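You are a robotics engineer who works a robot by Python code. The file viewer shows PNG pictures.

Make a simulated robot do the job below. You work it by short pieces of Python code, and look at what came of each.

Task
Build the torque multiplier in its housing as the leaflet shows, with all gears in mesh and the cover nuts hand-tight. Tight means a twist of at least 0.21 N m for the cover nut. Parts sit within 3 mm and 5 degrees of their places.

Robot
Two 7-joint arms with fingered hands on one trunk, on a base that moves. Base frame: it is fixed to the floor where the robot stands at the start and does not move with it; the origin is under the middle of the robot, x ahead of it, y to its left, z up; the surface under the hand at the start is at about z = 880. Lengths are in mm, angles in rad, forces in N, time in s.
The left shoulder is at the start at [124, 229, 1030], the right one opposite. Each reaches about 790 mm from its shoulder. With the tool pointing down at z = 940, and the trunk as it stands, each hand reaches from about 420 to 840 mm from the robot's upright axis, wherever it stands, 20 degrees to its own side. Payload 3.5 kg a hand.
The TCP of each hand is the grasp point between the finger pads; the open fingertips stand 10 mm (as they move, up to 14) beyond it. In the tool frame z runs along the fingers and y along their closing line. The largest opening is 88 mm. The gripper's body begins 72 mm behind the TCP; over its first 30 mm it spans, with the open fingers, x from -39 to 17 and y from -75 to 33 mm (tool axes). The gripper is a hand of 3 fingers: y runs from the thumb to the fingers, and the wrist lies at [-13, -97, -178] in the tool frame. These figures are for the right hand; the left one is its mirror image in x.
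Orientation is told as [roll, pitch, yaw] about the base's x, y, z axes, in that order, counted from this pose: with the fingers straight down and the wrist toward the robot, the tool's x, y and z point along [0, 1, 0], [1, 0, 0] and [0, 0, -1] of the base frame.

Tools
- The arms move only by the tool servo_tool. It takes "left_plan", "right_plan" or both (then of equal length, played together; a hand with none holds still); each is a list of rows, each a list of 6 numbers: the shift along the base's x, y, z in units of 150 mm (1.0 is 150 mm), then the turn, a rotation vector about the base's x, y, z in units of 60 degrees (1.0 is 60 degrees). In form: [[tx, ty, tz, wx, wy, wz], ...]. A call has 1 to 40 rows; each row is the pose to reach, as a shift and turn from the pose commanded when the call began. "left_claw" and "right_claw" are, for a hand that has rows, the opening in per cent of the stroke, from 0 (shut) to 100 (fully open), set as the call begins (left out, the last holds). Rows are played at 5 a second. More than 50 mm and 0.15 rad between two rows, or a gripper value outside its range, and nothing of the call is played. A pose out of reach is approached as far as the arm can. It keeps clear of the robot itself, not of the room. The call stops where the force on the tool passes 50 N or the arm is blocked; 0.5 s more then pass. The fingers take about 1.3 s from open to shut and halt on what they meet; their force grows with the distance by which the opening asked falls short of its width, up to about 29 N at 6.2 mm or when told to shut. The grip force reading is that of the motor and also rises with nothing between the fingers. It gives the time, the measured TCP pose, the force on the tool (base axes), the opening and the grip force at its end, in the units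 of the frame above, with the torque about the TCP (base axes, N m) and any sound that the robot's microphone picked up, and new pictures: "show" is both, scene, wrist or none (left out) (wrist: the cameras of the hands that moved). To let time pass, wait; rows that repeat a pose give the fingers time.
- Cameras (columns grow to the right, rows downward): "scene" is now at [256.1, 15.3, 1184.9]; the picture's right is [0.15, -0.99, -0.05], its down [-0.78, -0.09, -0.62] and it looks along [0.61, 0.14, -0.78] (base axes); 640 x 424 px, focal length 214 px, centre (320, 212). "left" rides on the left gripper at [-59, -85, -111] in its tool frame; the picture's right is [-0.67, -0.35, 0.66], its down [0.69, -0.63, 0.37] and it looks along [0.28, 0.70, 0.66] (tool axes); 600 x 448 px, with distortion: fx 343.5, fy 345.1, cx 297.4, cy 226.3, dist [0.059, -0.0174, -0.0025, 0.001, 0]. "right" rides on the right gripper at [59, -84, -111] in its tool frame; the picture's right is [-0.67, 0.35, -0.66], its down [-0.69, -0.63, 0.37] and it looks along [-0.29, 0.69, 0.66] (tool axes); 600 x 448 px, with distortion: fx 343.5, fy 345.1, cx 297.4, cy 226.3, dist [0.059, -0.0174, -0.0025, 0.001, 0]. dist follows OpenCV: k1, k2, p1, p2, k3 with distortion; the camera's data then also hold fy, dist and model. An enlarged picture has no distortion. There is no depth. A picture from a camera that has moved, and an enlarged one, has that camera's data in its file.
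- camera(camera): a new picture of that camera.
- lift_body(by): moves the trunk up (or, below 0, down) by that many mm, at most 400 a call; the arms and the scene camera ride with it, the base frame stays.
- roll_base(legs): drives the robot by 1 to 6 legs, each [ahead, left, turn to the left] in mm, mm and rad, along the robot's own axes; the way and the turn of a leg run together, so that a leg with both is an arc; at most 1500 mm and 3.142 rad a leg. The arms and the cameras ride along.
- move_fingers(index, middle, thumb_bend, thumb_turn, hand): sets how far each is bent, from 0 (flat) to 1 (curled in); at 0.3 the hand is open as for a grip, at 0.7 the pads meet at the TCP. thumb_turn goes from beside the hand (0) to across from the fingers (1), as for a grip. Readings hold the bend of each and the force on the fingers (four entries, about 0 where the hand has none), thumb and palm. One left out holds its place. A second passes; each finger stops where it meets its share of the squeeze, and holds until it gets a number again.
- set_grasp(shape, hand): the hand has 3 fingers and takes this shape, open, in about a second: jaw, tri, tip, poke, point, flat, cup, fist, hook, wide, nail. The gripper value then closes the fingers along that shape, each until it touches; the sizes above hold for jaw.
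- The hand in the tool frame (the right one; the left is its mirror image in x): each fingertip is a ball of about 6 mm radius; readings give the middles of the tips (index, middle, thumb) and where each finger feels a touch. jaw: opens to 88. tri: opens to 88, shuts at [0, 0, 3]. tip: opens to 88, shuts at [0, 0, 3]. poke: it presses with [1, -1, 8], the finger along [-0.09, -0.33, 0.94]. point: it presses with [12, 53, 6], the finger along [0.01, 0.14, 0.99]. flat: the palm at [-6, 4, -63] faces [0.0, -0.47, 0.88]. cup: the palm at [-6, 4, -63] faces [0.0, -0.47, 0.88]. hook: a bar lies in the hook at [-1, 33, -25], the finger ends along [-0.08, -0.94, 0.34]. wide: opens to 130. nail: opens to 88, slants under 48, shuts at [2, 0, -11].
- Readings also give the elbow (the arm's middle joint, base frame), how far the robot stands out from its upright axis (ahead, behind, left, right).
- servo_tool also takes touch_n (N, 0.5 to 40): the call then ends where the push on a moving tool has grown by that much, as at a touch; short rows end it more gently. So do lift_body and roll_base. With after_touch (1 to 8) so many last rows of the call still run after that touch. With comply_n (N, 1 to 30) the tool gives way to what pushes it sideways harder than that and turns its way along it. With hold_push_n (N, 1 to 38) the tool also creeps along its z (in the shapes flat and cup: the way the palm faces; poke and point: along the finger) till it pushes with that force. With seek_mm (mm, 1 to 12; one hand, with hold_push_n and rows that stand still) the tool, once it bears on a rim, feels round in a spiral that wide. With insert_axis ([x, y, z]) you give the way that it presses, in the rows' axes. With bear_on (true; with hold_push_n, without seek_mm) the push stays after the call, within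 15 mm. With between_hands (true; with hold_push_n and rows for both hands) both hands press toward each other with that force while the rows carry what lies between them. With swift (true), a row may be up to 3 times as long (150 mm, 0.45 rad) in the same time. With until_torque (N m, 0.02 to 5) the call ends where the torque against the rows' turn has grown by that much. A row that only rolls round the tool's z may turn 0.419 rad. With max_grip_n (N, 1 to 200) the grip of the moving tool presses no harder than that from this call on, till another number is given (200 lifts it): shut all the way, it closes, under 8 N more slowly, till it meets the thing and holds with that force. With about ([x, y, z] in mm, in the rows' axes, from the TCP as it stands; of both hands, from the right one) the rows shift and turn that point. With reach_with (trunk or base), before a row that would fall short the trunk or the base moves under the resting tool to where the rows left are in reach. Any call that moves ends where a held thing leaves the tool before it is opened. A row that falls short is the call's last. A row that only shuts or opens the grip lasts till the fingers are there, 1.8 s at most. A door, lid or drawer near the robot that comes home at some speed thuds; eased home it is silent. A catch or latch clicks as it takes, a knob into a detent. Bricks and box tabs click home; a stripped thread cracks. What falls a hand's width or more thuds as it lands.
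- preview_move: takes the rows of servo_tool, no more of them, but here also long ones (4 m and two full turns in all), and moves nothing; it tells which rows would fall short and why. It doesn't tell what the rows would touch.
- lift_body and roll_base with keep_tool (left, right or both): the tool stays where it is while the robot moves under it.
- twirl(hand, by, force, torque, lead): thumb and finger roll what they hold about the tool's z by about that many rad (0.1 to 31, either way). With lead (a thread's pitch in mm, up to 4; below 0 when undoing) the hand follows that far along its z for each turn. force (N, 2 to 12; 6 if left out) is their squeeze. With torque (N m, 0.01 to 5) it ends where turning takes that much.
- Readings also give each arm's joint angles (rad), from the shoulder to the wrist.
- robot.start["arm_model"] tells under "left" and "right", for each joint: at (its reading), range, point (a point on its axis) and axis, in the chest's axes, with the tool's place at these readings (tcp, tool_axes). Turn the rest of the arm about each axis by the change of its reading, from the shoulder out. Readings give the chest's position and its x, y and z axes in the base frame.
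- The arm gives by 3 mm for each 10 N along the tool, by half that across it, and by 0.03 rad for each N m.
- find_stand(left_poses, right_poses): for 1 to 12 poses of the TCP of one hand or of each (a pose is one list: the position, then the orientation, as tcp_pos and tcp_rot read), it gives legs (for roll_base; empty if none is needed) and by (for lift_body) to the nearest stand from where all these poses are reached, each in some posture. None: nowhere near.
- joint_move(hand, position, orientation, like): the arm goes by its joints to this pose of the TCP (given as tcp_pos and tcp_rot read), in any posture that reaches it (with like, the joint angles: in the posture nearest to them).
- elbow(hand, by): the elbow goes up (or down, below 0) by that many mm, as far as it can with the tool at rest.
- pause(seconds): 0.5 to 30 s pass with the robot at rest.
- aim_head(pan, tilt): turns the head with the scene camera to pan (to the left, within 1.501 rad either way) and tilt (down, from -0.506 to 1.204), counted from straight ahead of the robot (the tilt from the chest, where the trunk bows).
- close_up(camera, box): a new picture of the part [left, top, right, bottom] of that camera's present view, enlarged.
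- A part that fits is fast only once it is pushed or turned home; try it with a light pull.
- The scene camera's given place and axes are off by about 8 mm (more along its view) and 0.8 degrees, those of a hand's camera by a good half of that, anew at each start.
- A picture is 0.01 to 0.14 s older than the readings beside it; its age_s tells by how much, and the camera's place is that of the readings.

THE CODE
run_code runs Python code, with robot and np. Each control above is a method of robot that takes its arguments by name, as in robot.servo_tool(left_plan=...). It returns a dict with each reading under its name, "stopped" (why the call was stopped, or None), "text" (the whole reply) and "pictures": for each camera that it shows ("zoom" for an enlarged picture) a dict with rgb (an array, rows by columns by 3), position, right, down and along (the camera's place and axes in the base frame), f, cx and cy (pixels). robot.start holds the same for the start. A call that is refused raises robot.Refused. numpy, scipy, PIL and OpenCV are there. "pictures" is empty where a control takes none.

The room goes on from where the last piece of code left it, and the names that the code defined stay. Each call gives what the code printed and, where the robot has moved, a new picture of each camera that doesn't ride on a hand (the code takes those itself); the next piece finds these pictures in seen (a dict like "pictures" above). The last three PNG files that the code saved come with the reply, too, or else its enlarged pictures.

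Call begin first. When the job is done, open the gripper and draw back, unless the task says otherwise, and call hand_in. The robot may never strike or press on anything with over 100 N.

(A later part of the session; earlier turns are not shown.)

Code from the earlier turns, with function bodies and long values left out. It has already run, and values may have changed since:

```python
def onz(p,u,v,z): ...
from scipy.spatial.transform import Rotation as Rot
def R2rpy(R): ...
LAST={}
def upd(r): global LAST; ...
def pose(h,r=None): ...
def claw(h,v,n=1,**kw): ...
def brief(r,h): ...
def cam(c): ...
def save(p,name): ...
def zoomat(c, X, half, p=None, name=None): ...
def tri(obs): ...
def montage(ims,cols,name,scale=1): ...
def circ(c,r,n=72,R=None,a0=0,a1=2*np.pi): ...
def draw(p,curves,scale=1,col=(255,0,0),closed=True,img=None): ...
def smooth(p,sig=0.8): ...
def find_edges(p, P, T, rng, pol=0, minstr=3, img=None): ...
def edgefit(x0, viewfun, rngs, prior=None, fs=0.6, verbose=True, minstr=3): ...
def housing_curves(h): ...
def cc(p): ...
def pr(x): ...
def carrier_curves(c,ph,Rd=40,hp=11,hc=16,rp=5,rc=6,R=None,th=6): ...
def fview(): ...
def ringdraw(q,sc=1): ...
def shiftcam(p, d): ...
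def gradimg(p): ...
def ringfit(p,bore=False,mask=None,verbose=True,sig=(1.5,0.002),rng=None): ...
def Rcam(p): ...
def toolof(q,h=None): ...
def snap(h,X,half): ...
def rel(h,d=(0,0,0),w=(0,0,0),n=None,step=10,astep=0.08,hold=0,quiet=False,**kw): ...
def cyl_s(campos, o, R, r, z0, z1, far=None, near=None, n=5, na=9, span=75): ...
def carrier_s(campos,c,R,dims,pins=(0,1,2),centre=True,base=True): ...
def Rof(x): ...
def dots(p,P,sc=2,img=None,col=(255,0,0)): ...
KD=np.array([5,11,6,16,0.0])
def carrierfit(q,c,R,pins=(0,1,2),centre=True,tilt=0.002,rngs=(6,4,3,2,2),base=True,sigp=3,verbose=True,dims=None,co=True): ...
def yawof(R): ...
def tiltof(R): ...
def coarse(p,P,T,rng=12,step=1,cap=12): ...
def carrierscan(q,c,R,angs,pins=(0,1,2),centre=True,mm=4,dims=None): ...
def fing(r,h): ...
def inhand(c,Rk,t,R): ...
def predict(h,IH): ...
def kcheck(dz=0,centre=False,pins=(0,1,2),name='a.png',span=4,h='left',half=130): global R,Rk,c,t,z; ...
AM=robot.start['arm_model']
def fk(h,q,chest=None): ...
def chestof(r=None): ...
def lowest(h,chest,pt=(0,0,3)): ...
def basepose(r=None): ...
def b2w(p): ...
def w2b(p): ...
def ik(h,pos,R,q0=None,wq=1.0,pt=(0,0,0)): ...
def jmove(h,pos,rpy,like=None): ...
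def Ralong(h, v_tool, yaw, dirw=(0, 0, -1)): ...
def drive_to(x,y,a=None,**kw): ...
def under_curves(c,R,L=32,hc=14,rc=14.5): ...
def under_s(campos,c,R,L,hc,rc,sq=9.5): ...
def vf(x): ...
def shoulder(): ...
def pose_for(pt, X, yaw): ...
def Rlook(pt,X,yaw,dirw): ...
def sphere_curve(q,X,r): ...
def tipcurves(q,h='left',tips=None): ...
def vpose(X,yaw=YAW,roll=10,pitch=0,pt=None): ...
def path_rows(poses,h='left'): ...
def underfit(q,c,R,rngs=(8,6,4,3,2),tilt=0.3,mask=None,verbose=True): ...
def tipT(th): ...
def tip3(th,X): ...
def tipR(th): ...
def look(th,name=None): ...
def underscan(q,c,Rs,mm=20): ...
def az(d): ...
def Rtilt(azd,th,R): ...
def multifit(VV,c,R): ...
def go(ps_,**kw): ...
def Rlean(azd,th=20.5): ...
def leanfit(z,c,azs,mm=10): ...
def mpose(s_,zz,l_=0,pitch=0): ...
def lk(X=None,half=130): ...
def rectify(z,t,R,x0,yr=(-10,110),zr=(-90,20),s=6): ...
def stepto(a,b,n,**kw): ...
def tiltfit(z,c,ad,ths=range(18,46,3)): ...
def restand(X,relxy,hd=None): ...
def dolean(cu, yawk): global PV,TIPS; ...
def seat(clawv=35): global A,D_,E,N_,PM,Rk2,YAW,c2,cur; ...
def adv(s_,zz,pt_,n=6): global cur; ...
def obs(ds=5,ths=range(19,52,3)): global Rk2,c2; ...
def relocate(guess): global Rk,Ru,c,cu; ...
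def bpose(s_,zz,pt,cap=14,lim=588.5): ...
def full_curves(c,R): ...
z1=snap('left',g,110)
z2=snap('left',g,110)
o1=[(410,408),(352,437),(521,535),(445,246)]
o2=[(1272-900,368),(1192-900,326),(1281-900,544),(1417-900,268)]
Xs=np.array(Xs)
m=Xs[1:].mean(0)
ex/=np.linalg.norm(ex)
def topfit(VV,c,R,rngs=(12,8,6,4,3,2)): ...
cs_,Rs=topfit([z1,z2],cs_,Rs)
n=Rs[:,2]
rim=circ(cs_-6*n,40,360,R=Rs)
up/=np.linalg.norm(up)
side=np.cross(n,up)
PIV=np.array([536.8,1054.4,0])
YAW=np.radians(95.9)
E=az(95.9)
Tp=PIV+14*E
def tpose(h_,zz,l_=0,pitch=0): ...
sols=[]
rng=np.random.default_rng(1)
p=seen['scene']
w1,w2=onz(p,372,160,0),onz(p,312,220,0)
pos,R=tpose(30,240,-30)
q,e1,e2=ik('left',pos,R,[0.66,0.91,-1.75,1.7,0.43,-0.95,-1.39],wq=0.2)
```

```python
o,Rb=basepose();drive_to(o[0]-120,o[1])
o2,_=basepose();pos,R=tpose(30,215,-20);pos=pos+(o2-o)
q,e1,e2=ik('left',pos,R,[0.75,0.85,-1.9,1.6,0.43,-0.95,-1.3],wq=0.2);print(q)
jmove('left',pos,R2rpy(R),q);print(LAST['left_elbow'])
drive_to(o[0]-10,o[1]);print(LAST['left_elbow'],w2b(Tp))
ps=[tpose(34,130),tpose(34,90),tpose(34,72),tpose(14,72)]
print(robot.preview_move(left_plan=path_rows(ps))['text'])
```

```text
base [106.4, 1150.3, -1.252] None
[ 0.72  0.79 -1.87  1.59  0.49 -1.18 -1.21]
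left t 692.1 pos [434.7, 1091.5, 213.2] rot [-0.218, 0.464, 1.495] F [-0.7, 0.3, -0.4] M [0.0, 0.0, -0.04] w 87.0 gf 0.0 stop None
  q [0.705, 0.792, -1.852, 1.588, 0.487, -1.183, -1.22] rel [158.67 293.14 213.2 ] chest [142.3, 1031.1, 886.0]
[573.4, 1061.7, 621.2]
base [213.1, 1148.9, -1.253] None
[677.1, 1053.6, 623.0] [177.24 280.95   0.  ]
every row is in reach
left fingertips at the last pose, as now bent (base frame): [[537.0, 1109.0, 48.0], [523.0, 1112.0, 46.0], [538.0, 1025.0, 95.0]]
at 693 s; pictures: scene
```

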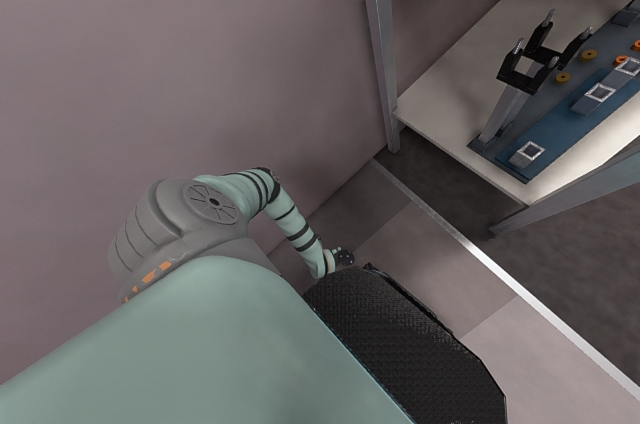

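```python
go(ps[0],step=12);upd(robot.pause(seconds=0.5))
z=snap('left',cs_+[0,0,10],130);c3,R3=topfit([z],cs_,Rs);print(c3-cs_)
go(ps[1],step=8,touch_n=3)
for i in range(2): go(tpose(34,71),step=4)
r=upd(robot.pause(seconds=0.5));fing(r,'left');print(r['left_joint angles'])
z=snap('left',cs_+[0,0,15],150);c3,R3=topfit([z],cs_,Rs,rngs=(8,6,4,3,2));print(c3-cs_)
t,R=toolof(z);T=t+np.array(r['left_fingertips'])@R.T-(c3-cs_)-PIV;print('h,l,z of tips',np.c_[T@E,T@np.cross([0,0,1],E),T[:,2]])
save(draw(z,tipcurves(z),2),'b.png')
```

```text
left t 695.4 pos [531.3, 1090.4, 130.8] rot [0.003, 0.462, 1.645] F [0.1, -0.1, -0.1] M [0.01, 0.05, 0.01] w 87.0 gf 0.1 stop None
n 141 median px 0.48 inl 0.76
[ 1.29 -0.24  0.09]
left t 697.9 pos [534.0, 1090.8, 90.1] rot [0.011, 0.458, 1.647] F [-0.8, -0.5, 0.0] M [0.0, 0.0, 0.0] w 87.0 gf 0.1 stop None
left t 699.9 pos [532.6, 1088.3, 70.1] rot [0.001, 0.458, 1.656] F [-0.2, -0.1, -0.1] M [0.02, 0.02, 0.01] w 87.0 gf 0.0 stop None
left t 700.4 pos [533.6, 1089.6, 70.8] rot [0.013, 0.469, 1.65] F [0.0, -0.3, -0.2] M [0.01, 0.0, 0.01] w 87.0 gf 0.2 stop None
  tips [[-5.0, 46.3, 3.2], [9.0, 49.9, 3.2], [0.0, -49.4, 0.5]] ff [0.0, 0.0, 0.0, 0.1, 0.1, 0.0] touch None
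[0.532, 0.209, -1.567, 0.223, 1.227, -0.19, -2.798]
n 139 median px 0.51 inl 0.73
[-0.46  1.86  1.07]
h,l,z of tips [[74.87 -5.74 46.71]
 [78.51  8.18 45.25]
 [-9.15  1.27 92.34]]
at 701 s; pictures: scene, a.png, b.png
```

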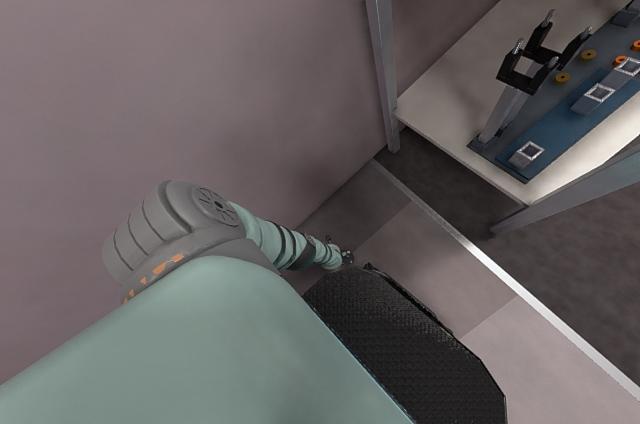

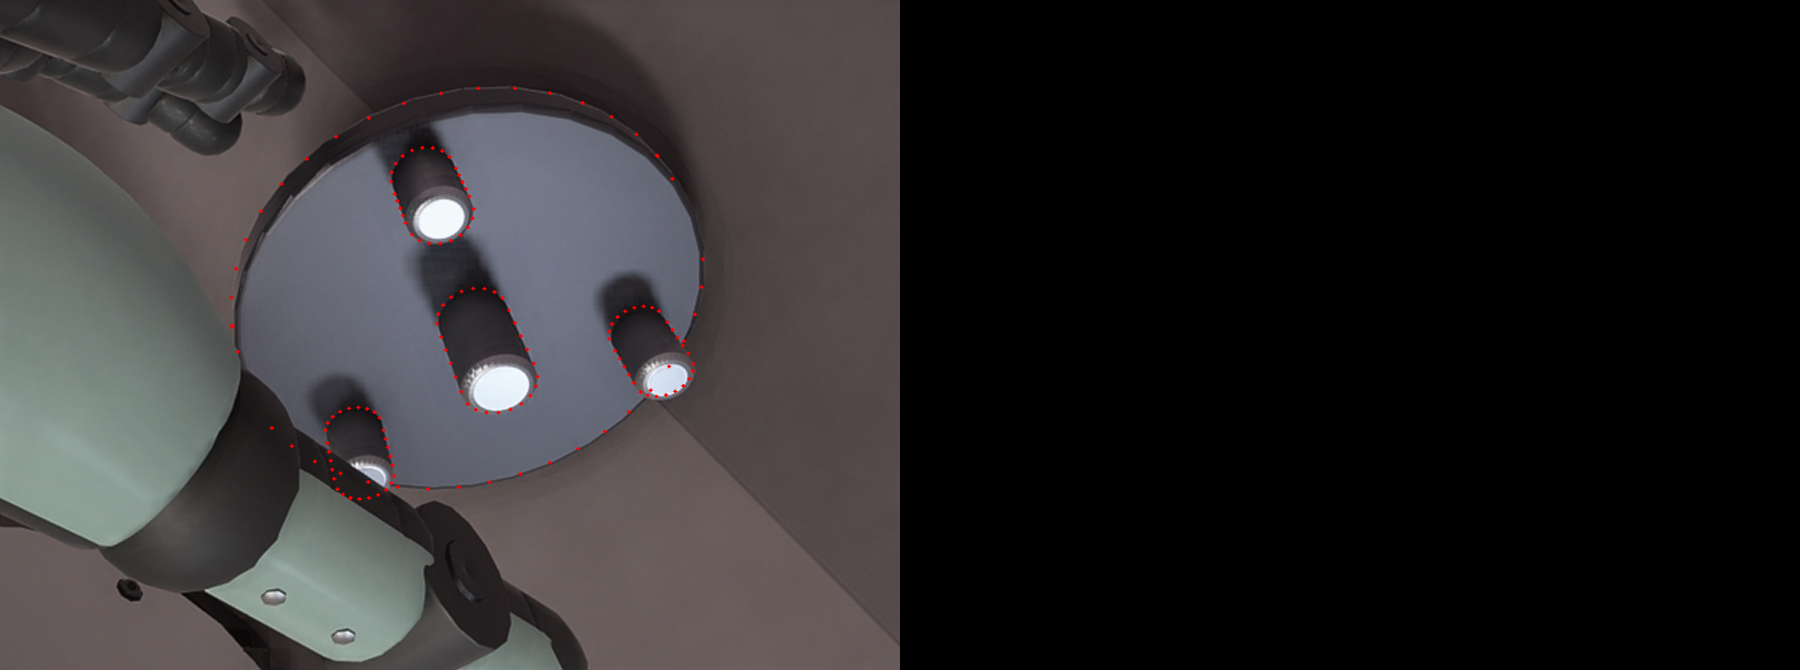

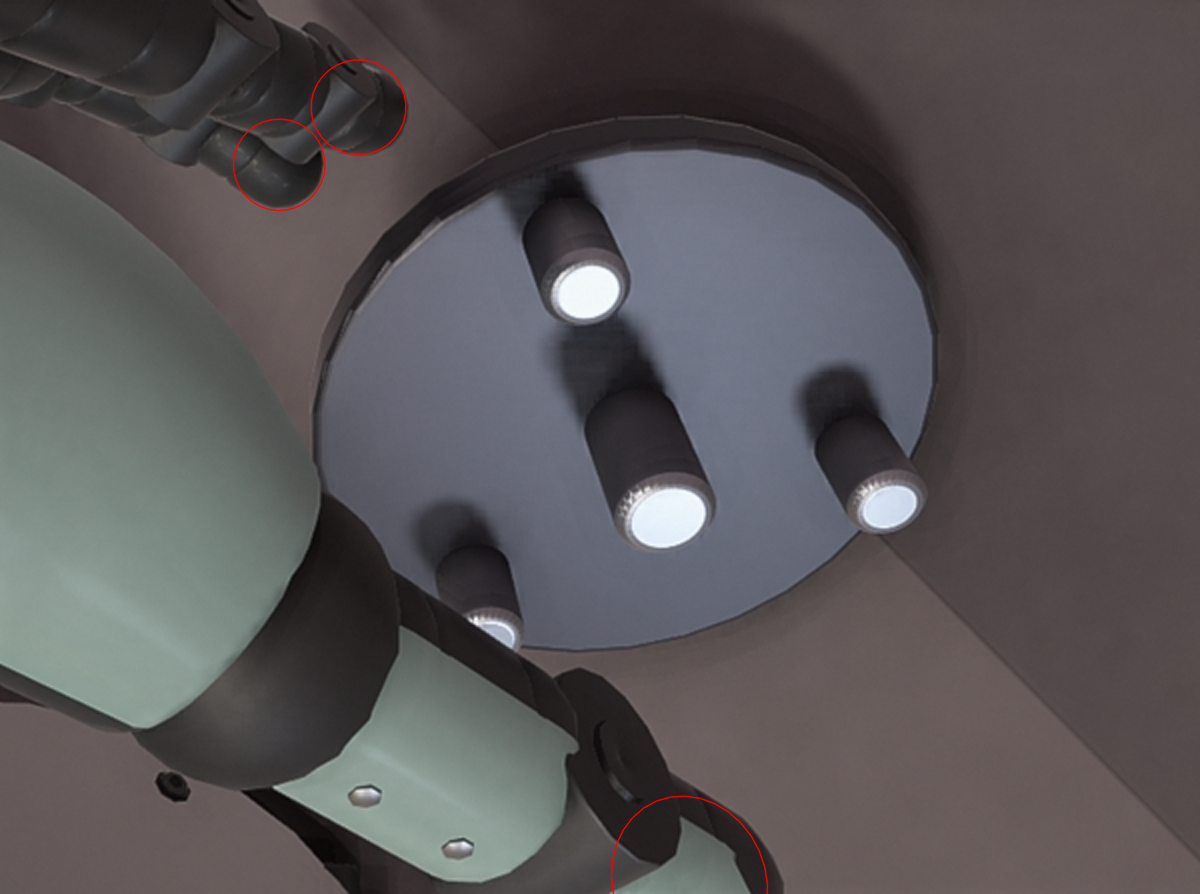

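```python
import inspect
print(PIV,E,YAW,cs_,Rs)
print(pose('left'))
```

```text
[ 536.8 1054.4    0. ] [-0.1   0.99  0.  ] 1.673770752662562 [ 534.39 1079.3    32.18] [[ 0.44 -0.9   0.07]
 [ 0.68  0.28 -0.68]
 [ 0.59  0.35  0.73]]
(array([ 533.6, 1089.4,   70.8]), array([[-1.  , -0.07,  0.02],
       [-0.07,  0.89, -0.45],
       [ 0.01, -0.45, -0.89]]))
at 701 s; pictures: none, as the robot has not moved
```

```python
z=snap('left',cs_,70)
p=cam('scene')
zs=zoomat('scene',cs_,150,p)
montage([z['rgb'],z['full']['rgb'],zs['rgb'],p['rgb']],2,'a.png')
print(LAST['text'])
```

```text
clock: 700.9
left_tcp_pos: [533.6, 1089.4, 70.8]
left_tcp_rot: [0.013, 0.467, 1.65]
left_force: [-0.3, 0.4, -0.4]
left_mean force: [0.04, 0.2, -0.3]
left_moment: [-0.01, 0.03, 0.01]
left_gripper_width: 87.0
left_gripper_force: 0.0
left_shape: jaw
left_bend: [0.33, 0.3, 0.33, 0.97]
left_finger forces: [0.0, 0.0, 0.0, 0.1, 0.1, 0.0]
left_fingertips: [[-5.0, 46.3, 3.2], [9.0, 49.9, 3.2], [0.0, -49.4, 0.5]]
left_joint angles: [0.532, 0.209, -1.567, 0.223, 1.227, -0.19, -2.798]
left_elbow: [512.6, 1073.1, 558.7]
right_tcp_pos: [103.0, 562.5, 906.1]
right_tcp_rot: [0.0, 0.001, -1.02]
right_force: [-0.1, -0.7, 0.2]
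right_mean force: [0.18, 0.24, -0.15]
right_moment: [-0.01, -0.02, 0.0]
right_gripper_width: 44.0
right_gripper_force: 0.2
right_shape: tip
right_bend: [0.49, 0.93, 0.5, 1.0]
right_finger forces: [0.0, 0.0, 0.0, 0.0, 0.0, 0.0]
right_fingertips: [[0.4, 28.2, 3.9], [-7.5, -3.2, -40.5], [-0.3, -29.2, 1.9]]
right_joint angles: [2.117, 1.913, -0.934, 2.166, -1.862, 1.662, -3.005]
right_elbow: [-197.8, 754.1, 972.8]
trunk travel left (down, up): [0.0, 455.0]
robot x, y, heading: [213.1, 1148.9, -1.253]
stands out: [565.0, 252.0, 357.0, 585.0]
chest position: [251.7, 1026.5, 885.2]
chest axes: [[0.2695, -0.8141, -0.5144], [0.9494, 0.3141, 0.0003], [0.1613, -0.4885, 0.8575]]
head pan, tilt: [0.798, 0.902]
at 701 s; pictures: a.png
```

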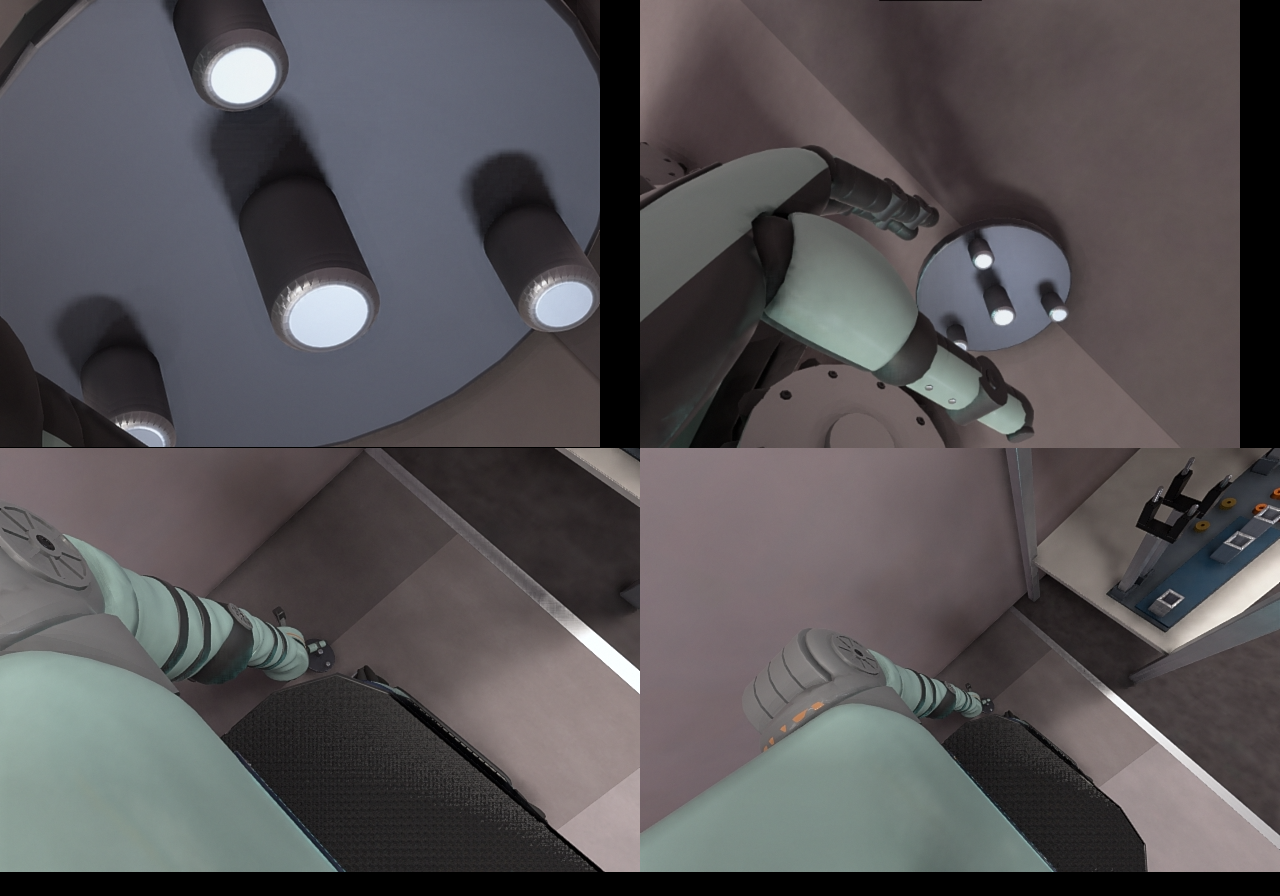

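```python
Lv=np.cross([0,0,1],E)
def hlz(X): 
    d=np.array(X)-PIV; return np.array([d@E,d@Lv,d[2]])
def state(z=None,fit=True):
    global cs_,Rs
    z=snap('left',cs_,110)
    t,R=toolof(z['full'])
    tips=[hlz(t+R@np.array(a)) for a in LAST['left_fingertips']]
    if fit:
        cs_,Rs=topfit([z],cs_,Rs)
    n=Rs[:,2]
    u=np.array([0,0,1.])-n*n[2];u/=np.linalg.norm(u)
    print('t',LAST['clock'],'tcp',hlz(t),'tips',np.round(tips,1).tolist(),'ff',LAST['left_finger forces'])
    print(' c',hlz(cs_),'tilt %.1f'%np.degrees(np.arccos(n[2])),'az %.1f'%np.degrees(np.arctan2(-n[1],-n[0])),'low',hlz(cs_-6*n-40*u),'high',hlz(cs_-6*n+40*u))
    return z
z=state()
r=rel('left',-12*E,n=4)
z=state()
```

```text
n 137 median px 0.47 inl 0.72
t 700.9 tcp [37.05  0.46 71.58] tips [[76.8, -5.5, 47.8], [80.4, 8.4, 46.3], [-7.3, 1.5, 93.4]] ff [0.0, 0.0, 0.0, 0.1, 0.1, 0.0]
 c [26.88  0.11 33.15] tilt 43.7 az 95.8 low [2.09 0.14 1.19] high [59.96  0.06 56.43]
left t 702.2 pos [536.0, 1077.2, 70.5] rot [0.012, 0.467, 1.65] F [0.5, -0.3, -0.1] M [0.02, 0.01, 0.01] w 87.0 gf 0.0 stop None
n 139 median px 0.43 inl 0.72
t 702.2 tcp [23.18 -1.29 71.08] tips [[63.8, -7.2, 48.0], [66.6, 6.6, 45.9], [-21.2, -0.1, 92.8]] ff [0.1, 0.0, 0.0, 0.0, 0.1, 0.0]
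 c [25.45 -1.37 31.71] tilt 43.3 az 95.7 low [ 0.43 -1.26 -0.06] high [58.7  -1.51 54.75]
at 702 s; pictures: scene, a.png
```

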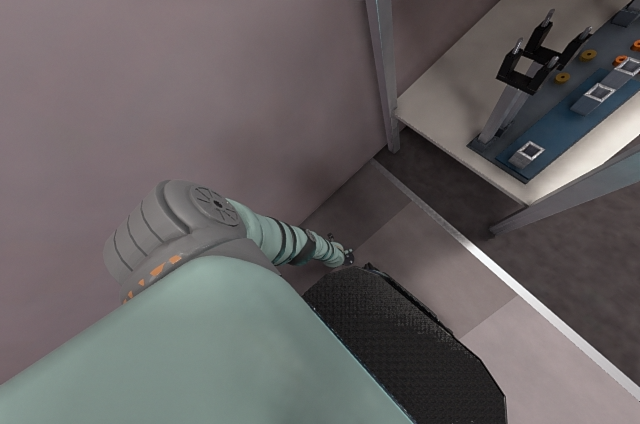

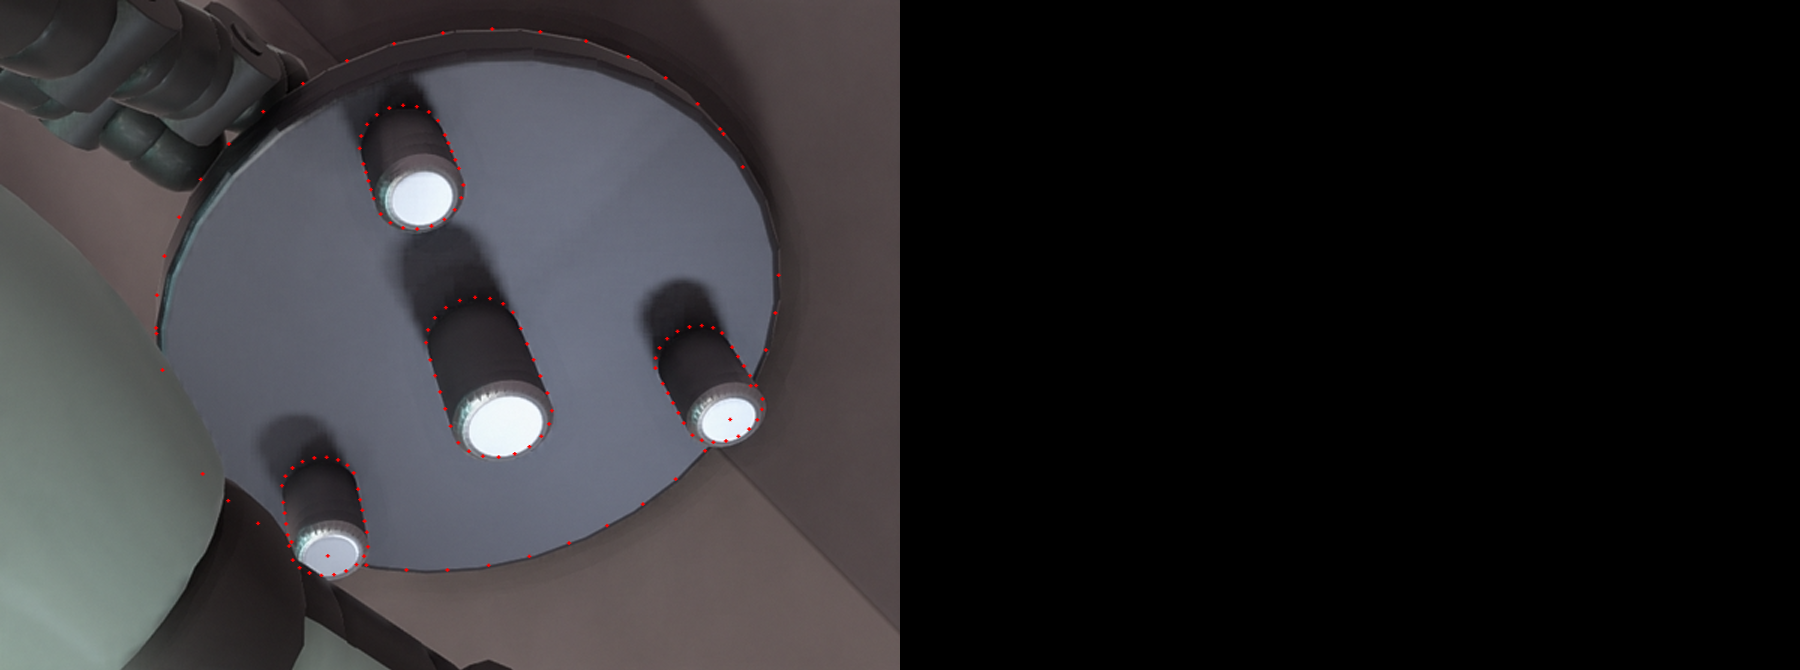

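```python
r=rel('left',-8*E,n=4)
z=state()
```

```text
left t 703.4 pos [536.6, 1069.8, 70.1] rot [0.015, 0.466, 1.651] F [0.8, 2.3, 0.0] M [0.05, -0.02, 0.01] w 87.7 gf 0.1 stop None
n 135 median px 0.53 inl 0.74
t 703.4 tcp [16.24  0.65 70.28] tips [[61.7, -5.2, 45.8], [59.6, 8.7, 45.1], [-28.1, 1.7, 92.0]] ff [2.1, 0.0, 0.0, 0.0, 0.1, 0.1]
 c [25.9   0.7  31.37] tilt 42.8 az 95.0 low [ 0.61  1.1  -0.19] high [59.34  0.18 54.12]
at 703 s; pictures: scene, a.png
```

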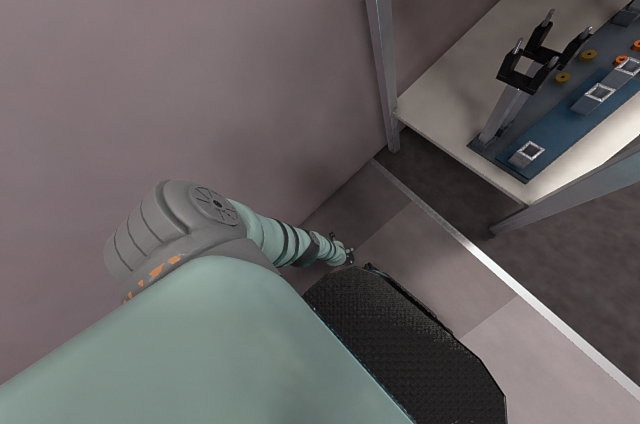

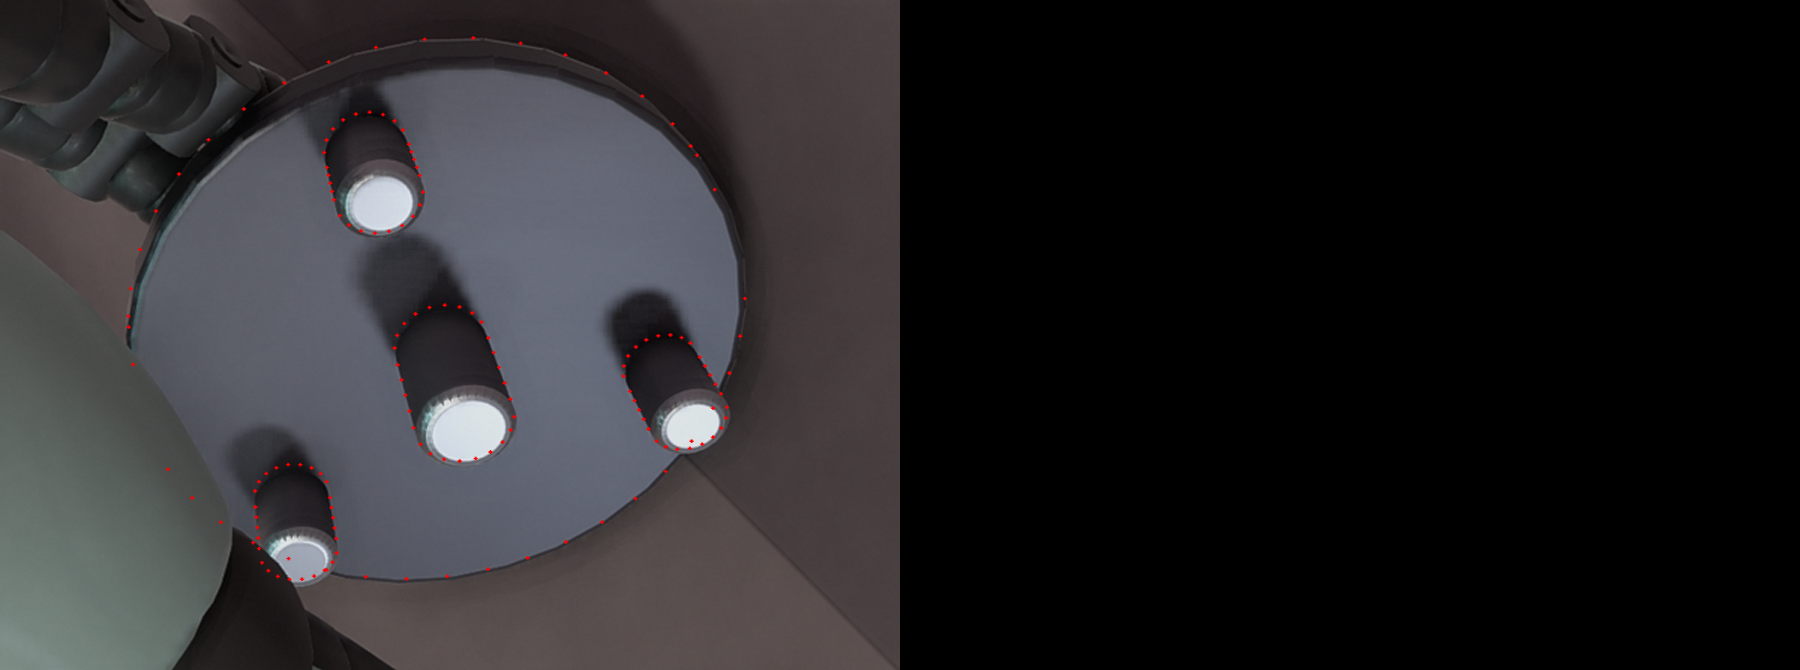

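```python
for v in (92,84):
    r=claw('left',v,n=2,max_grip_n=6); brief(r,'left')
    z=state()
```

```text
left t 704.5 pos [536.4, 1069.4, 70.0] rot [0.015, 0.466, 1.65] F [-0.1, 1.8, -0.3] M [0.01, 0.0, 0.05] w 78.1 gf 0.0 stop None
n 91 median px 0.60 inl 0.74
t 704.5 tcp [15.82  0.89 70.27] tips [[56.2, -4.9, 46.5], [55.6, 9.0, 46.6], [-26.9, 2.2, 89.6]] ff [1.5, 0.0, 0.0, 0.0, 0.1, 0.0]
 c [26.58  2.64 26.99] tilt 38.9 az 99.4 low [-0.7   0.96 -2.82] high [61.4   4.77 47.46]
left t 706.0 pos [535.1, 1070.0, 70.7] rot [0.012, 0.467, 1.651] F [0.4, 0.8, -1.3] M [-0.02, -0.01, 0.0] w 74.5 gf 0.0 stop None
n 48 median px 0.71 inl 0.67
t 706.0 tcp [14.38 -0.01 71.32] tips [[52.3, -5.9, 48.8], [51.7, 8.2, 48.6], [-25.5, 1.4, 87.1]] ff [0.3, 0.4, 0.1, 0.0, 0.0, 0.0]
 c [28.3   2.71 23.53] tilt 43.0 az 103.2 low [ 3.32 -0.5  -8.12] high [61.39  6.97 46.39]
at 706 s; pictures: scene, a.png
```

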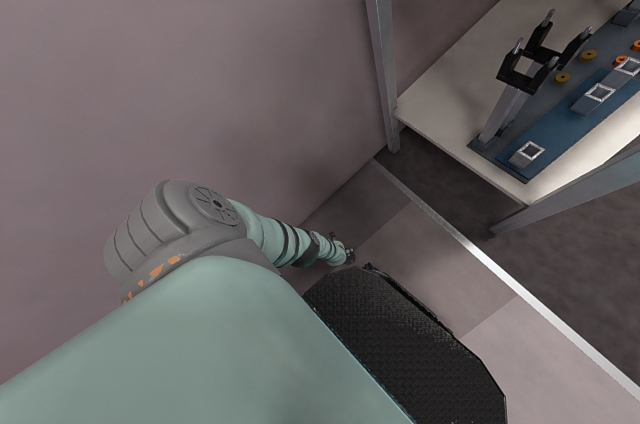

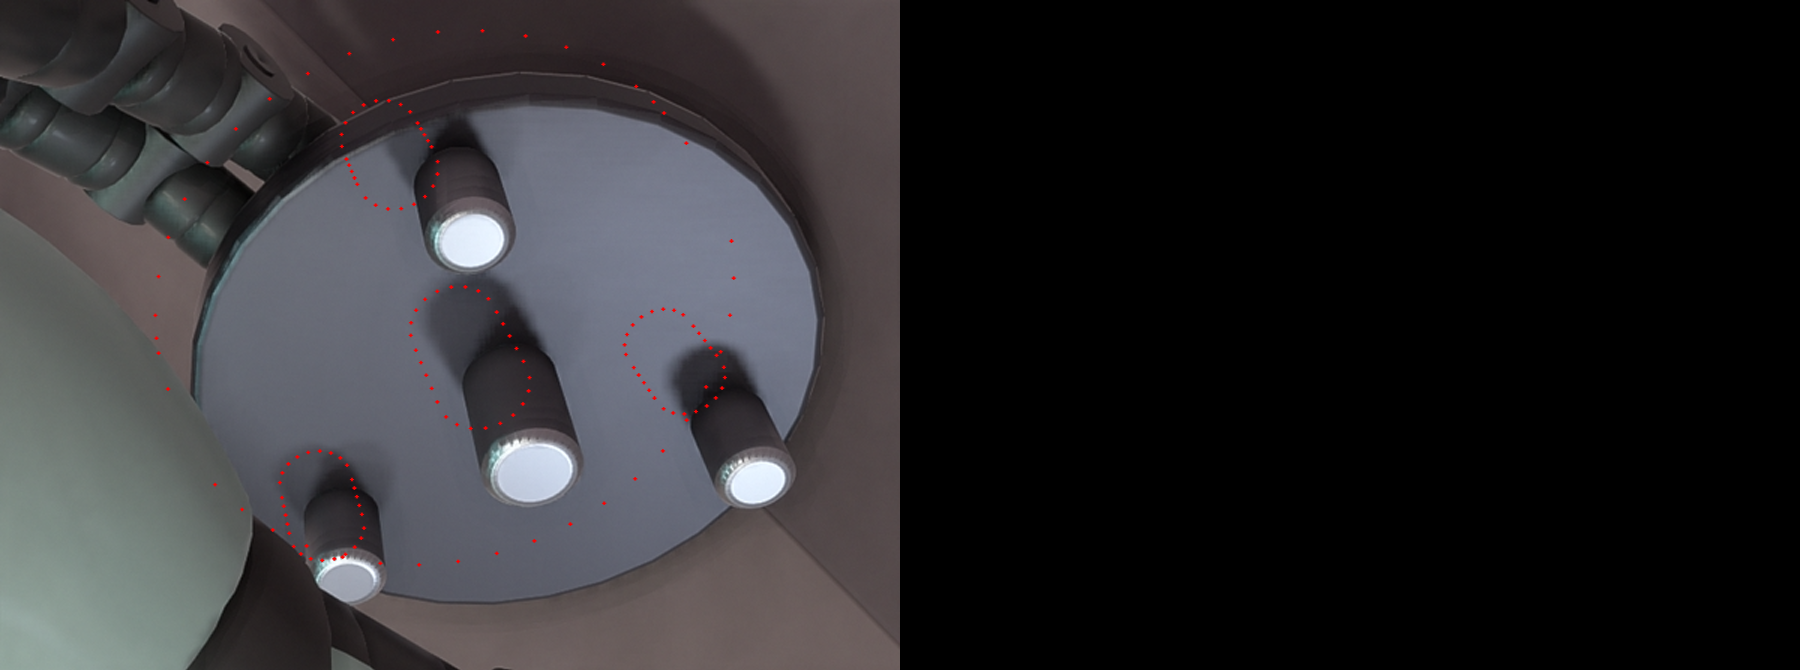

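```python
def lowpt(c,R):
    n=R[:,2];u=np.array([0,0,1.])-n*n[2];u/=np.linalg.norm(u)
    return c-6*n-40*u,u
def model_s(q,c,R):
    P,T=carrier_s(q['position'],c,R,KD);P1,T1=cyl_s(q['position'],c,R,39.9,-4.5,-1.5,(39.9,-0.3),(39.9,-5.7),n=1,na=20,span=80)
    return np.vstack([P,P1]),np.vstack([T,T1])
def track(z,c,R,dts=range(-6,19,2),dys=(-8,-4,0,4,8),drs=(0,),rng=40):
    best=[]
    lp,u=lowpt(c,R);ax=np.cross(u,R[:,2]);ax/=np.linalg.norm(ax)
    if (np.cross(ax,u))[2]<0: ax=-ax
    for dt in dts:
        for dy in dys:
          for dr in drs:
            Q=Rot.from_rotvec([0,0,np.radians(dy)]).as_matrix()@Rot.from_rotvec(ax*np.radians(dt)).as_matrix()
            c1=lp+Q@(c-lp);R1=Q@R@Rot.from_rotvec([0,0,np.radians(dr)]).as_matrix()
            P,T=model_s(z,c1,R1)
            d,s=coarse(z,P,T,rng,2)
            best.append((s,dt,dy,dr,c1+d,R1))
    best.sort(key=lambda a:-a[0])
    print([np.round(b[:4],2).tolist() for b in best[:3]])
    return topfit([z],best[0][4],best[0][5],rngs=(8,6,4,3,2))
def state(z=None,**kw):
    global cs_,Rs
    if z is None: z=snap('left',cs_,130)
    t,R=toolof(z['full'])
    tips=[hlz(t+R@np.array(a)) for a in LAST['left_fingertips']]
    cs_,Rs=track(z,cs_,Rs,**kw)
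    n=Rs[:,2];lp,u=lowpt(cs_,Rs)
    print('t',LAST['clock'],'tcp',hlz(t),'tips',np.round(tips,1).tolist(),'ff',LAST['left_finger forces'])
    print(' c',hlz(cs_),'tilt %.1f'%np.degrees(np.arccos(n[2])),'az %.1f'%np.degrees(np.arctan2(-n[1],-n[0])),'low',hlz(lp),'high',hlz(lp+80*u))
    print(' tips in carrier (u,l,n)',[np.round([(t+R@np.array(a)-cs_)@u,(t+R@np.array(a)-cs_)@np.cross(n,u),(t+R@np.array(a)-cs_)@n],1).tolist() for a in LAST['left_fingertips']])
    return z
cs_=np.array([534.39,1079.3,32.18]);Rs=np.array([[0.44,-0.9,0.07],[0.68,0.28,-0.68],[0.59,0.35,0.73]]);Rs=Rot.from_matrix(Rs).as_matrix()
import time;t0=time.time()
z=state(z);print(time.time()-t0)
```

```text
[[6.84, 2.0, -4.0, 0.0], [6.62, 0.0, -4.0, 0.0], [6.61, 0.0, -8.0, 0.0]]
n 144 median px 0.55 inl 0.74
t 706.0 tcp [14.38 -0.01 71.32] tips [[52.3, -5.9, 48.8], [51.7, 8.2, 48.6], [-25.5, 1.4, 87.1]] ff [0.3, 0.4, 0.1, 0.0, 0.0, 0.0]
 c [16.63 -1.14 32.71] tilt 43.2 az 91.4 low [-8.36  0.82  0.97] high [49.81 -3.74 55.7 ]
 tips in carrier (u,l,n) [[37.2, -1.9, -12.8], [35.9, 12.1, -11.8], [6.5, -0.8, 68.5]]
7.0227744579315186
at 706 s; pictures: a.png
```

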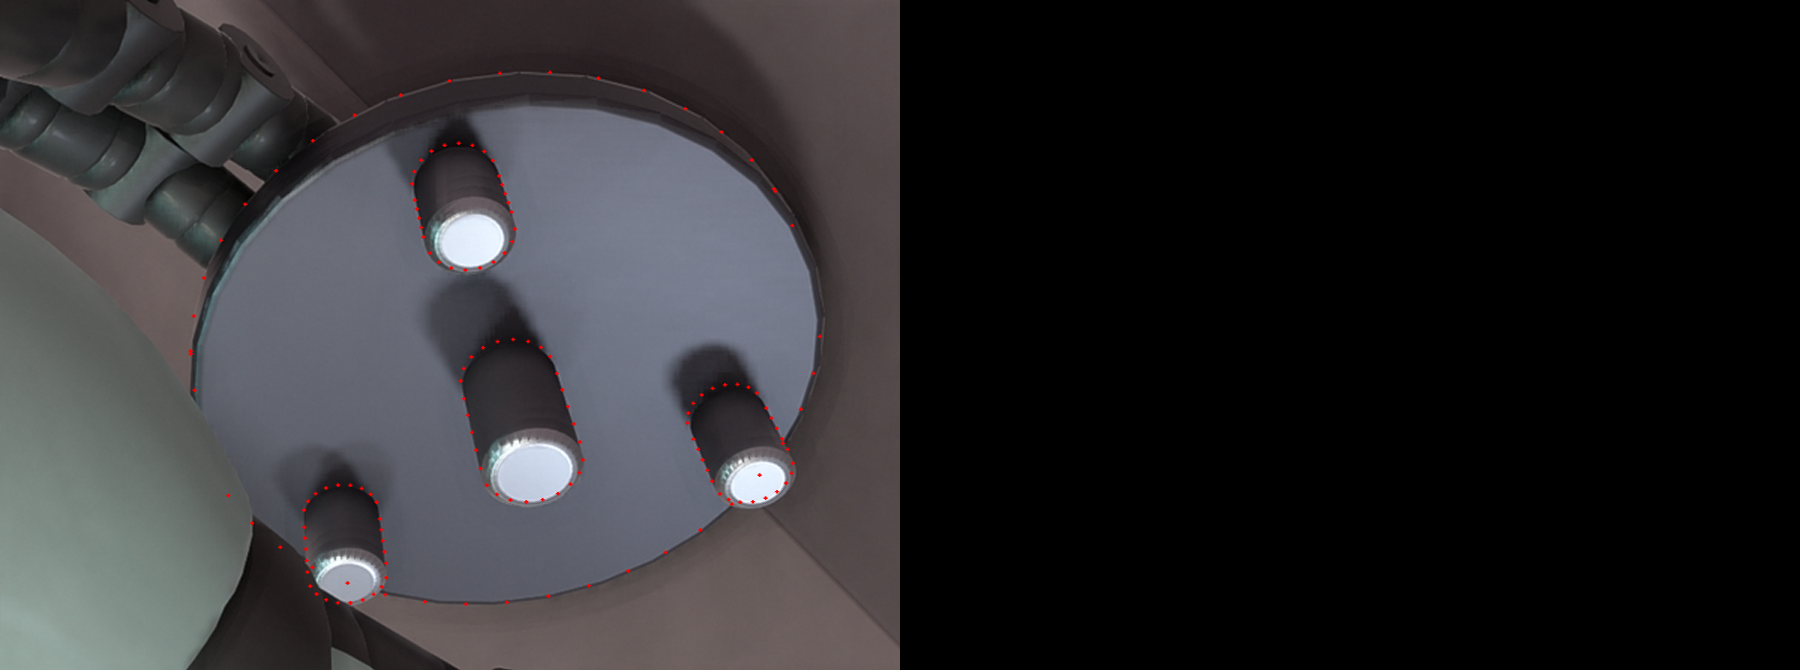

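```python
E2=az(92.5)
def arc(a0,a1,r0,r1,n,**kw):
    rows=[]
    p0=np.array([r0*np.cos(np.radians(a0)),r0*np.sin(np.radians(a0))])
    for i in range(1,n+1):
        a=np.radians(a0+(a1-a0)*i/n);rr=r0+(r1-r0)*i/n
        d=np.array([rr*np.cos(a),rr*np.sin(a)])-p0
        rows.append(list(np.r_[(d[0]*E2+[0,0,d[1]])/150,0,0,0]))
    r=upd(robot.servo_tool(left_plan=rows,**kw));brief(r,'left');return r
r=arc(38.9,50.9,77.6,76.2,6)
z=state(dts=range(0,17,2),dys=(-4,0,4),rng=30)
```

```text
left t 707.9 pos [536.2, 1055.9, 80.4] rot [0.013, 0.467, 1.652] F [-0.2, 1.0, -0.7] M [0.02, 0.01, 0.0] w 73.8 gf 0.2 stop None
[[6.42, 10.0, 0.0, 0.0], [5.88, 8.0, 0.0, 0.0], [5.87, 12.0, 0.0, 0.0]]
n 148 median px 0.31 inl 0.84
t 707.9 tcp [ 3.21 -0.35 80.2 ] tips [[40.4, -6.1, 58.8], [39.8, 8.7, 58.7], [-36.9, 0.3, 97.2]] ff [1.1, 0.0, 0.1, 0.0, 0.0, 0.0]
 c [ 8.89 -2.52 36.26] tilt 54.1 az 95.8 low [-9.73 -2.49  0.35] high [37.22 -2.58 65.13]
 tips in carrier (u,l,n) [[36.7, -3.6, -12.4], [36.3, 11.3, -11.9], [22.4, 2.7, 72.9]]
at 708 s; pictures: scene, a.png
```

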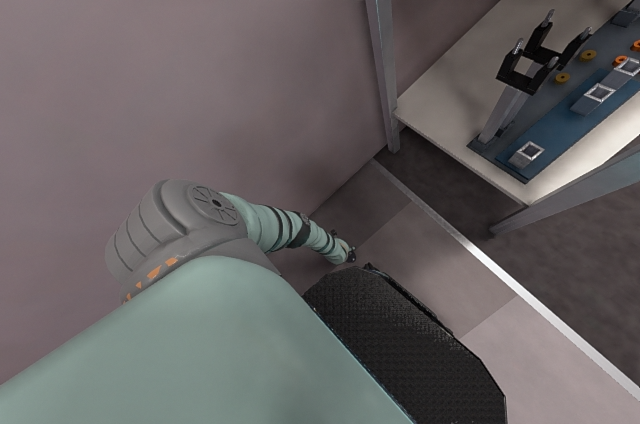

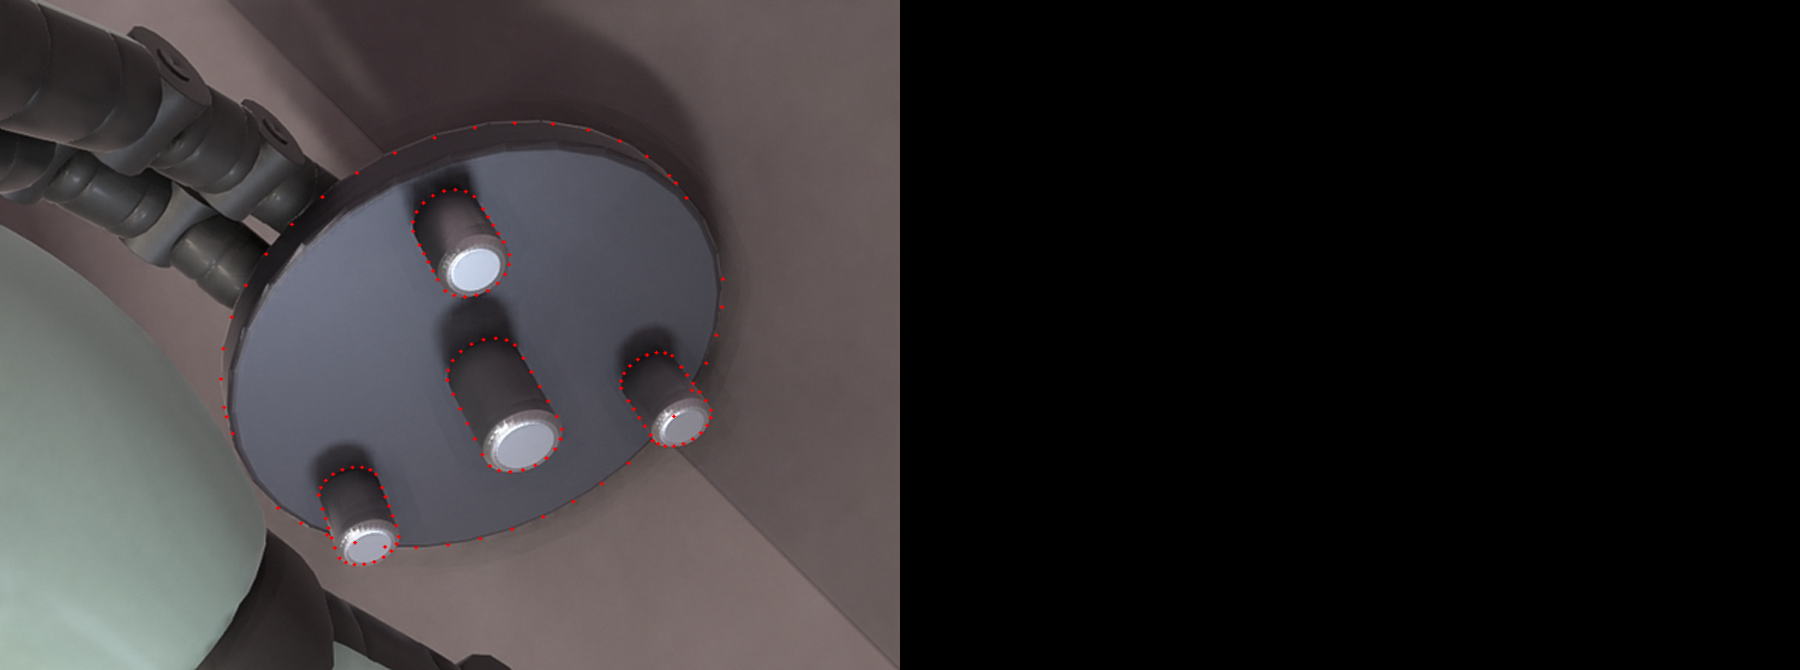

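```python
for v in (76,68,60,52):
    r=claw('left',v,n=1)
brief(r,'left')
z=state(dts=range(4,21,2),dys=(-4,0,4),rng=30)
```

```text
left t 712.0 pos [536.3, 1055.8, 80.4] rot [0.013, 0.467, 1.65] F [0.3, 0.8, -0.3] M [-0.02, -0.01, -0.02] w 44.6 gf 0.1 stop None
[[4.64, 10.0, 0.0, 0.0], [4.59, 12.0, 0.0, 0.0], [4.44, 14.0, 0.0, 0.0]]
n 125 median px 0.31 inl 0.78
t 712.0 tcp [ 3.12 -0.49 80.18] tips [[27.3, -6.1, 64.5], [27.8, 8.9, 63.9], [-21.9, -0.4, 91.3]] ff [0.9, 0.2, 0.0, 0.1, 0.1, 0.0]
 c [ 1.88 -3.75 39.14] tilt 64.8 az 99.4 low [-9.72 -4.45  0.4 ] high [24.32 -2.38 72.76]
 tips in carrier (u,l,n) [[33.7, -3.9, -12.1], [33.7, 11.1, -13.6], [37.2, 4.8, 43.5]]
at 712 s; pictures: scene, a.png
```

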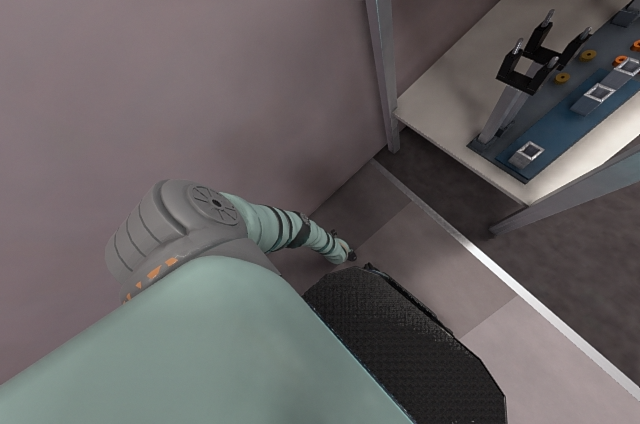

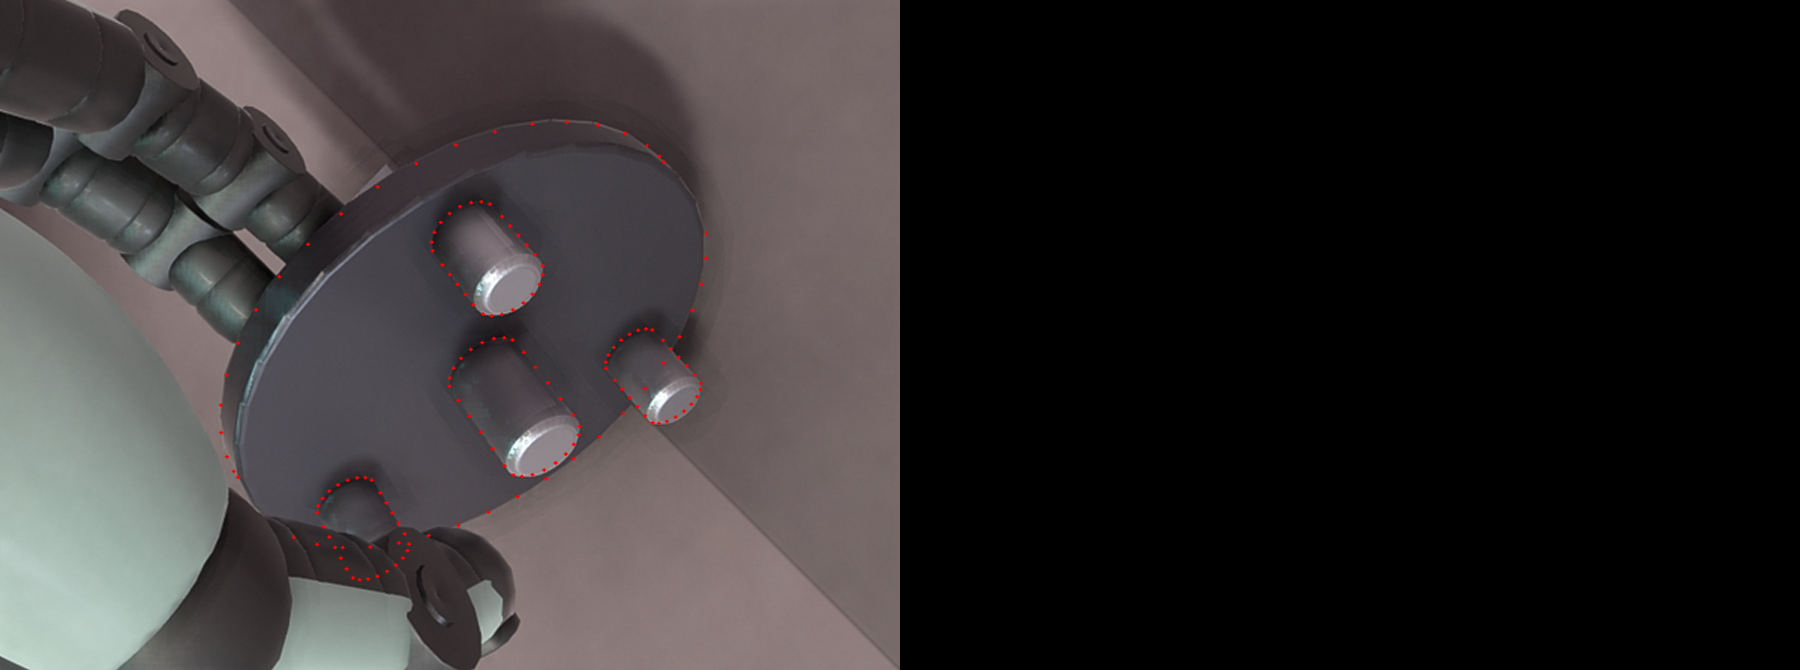

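```python
for v in (44,36,30):
    r=claw('left',v,n=1)
brief(r,'left')
r=rel('left',-5*(np.cos(np.radians(72))*E+np.sin(np.radians(72))*np.array([0,0,1])),n=3)
z=state(dts=range(2,15,2),dys=(-4,0,4),rng=24)
```

```text
left t 714.7 pos [536.4, 1055.7, 80.4] rot [0.013, 0.467, 1.65] F [-0.8, -0.3, -0.7] M [-0.01, -0.02, 0.03] w 24.9 gf 0.1 stop None
left t 715.7 pos [537.1, 1055.9, 76.1] rot [0.013, 0.467, 1.652] F [-0.5, -0.4, -0.7] M [-0.03, -0.01, -0.01] w 26.8 gf 0.0 stop None
[[4.86, 6.0, 0.0, 0.0], [4.69, 8.0, 0.0, 0.0], [4.51, 4.0, -4.0, 0.0]]
n 112 median px 0.39 inl 0.75
t 715.7 tcp [ 1.47  0.77 76.22] tips [[17.5, -4.0, 64.2], [17.2, 9.3, 62.7], [-17.6, 1.3, 82.9]] ff [0.7, 0.0, 0.1, 0.0, 0.0, 0.0]
 c [-3.59 -3.09 40.32] tilt 71.1 az 99.1 low [-10.87  -3.5    0.54] high [15.03 -2.05 76.22]
 tips in carrier (u,l,n) [[29.4, -2.1, -12.1], [28.1, 11.2, -13.0], [35.8, 5.1, 26.8]]
at 716 s; pictures: scene, a.png
```

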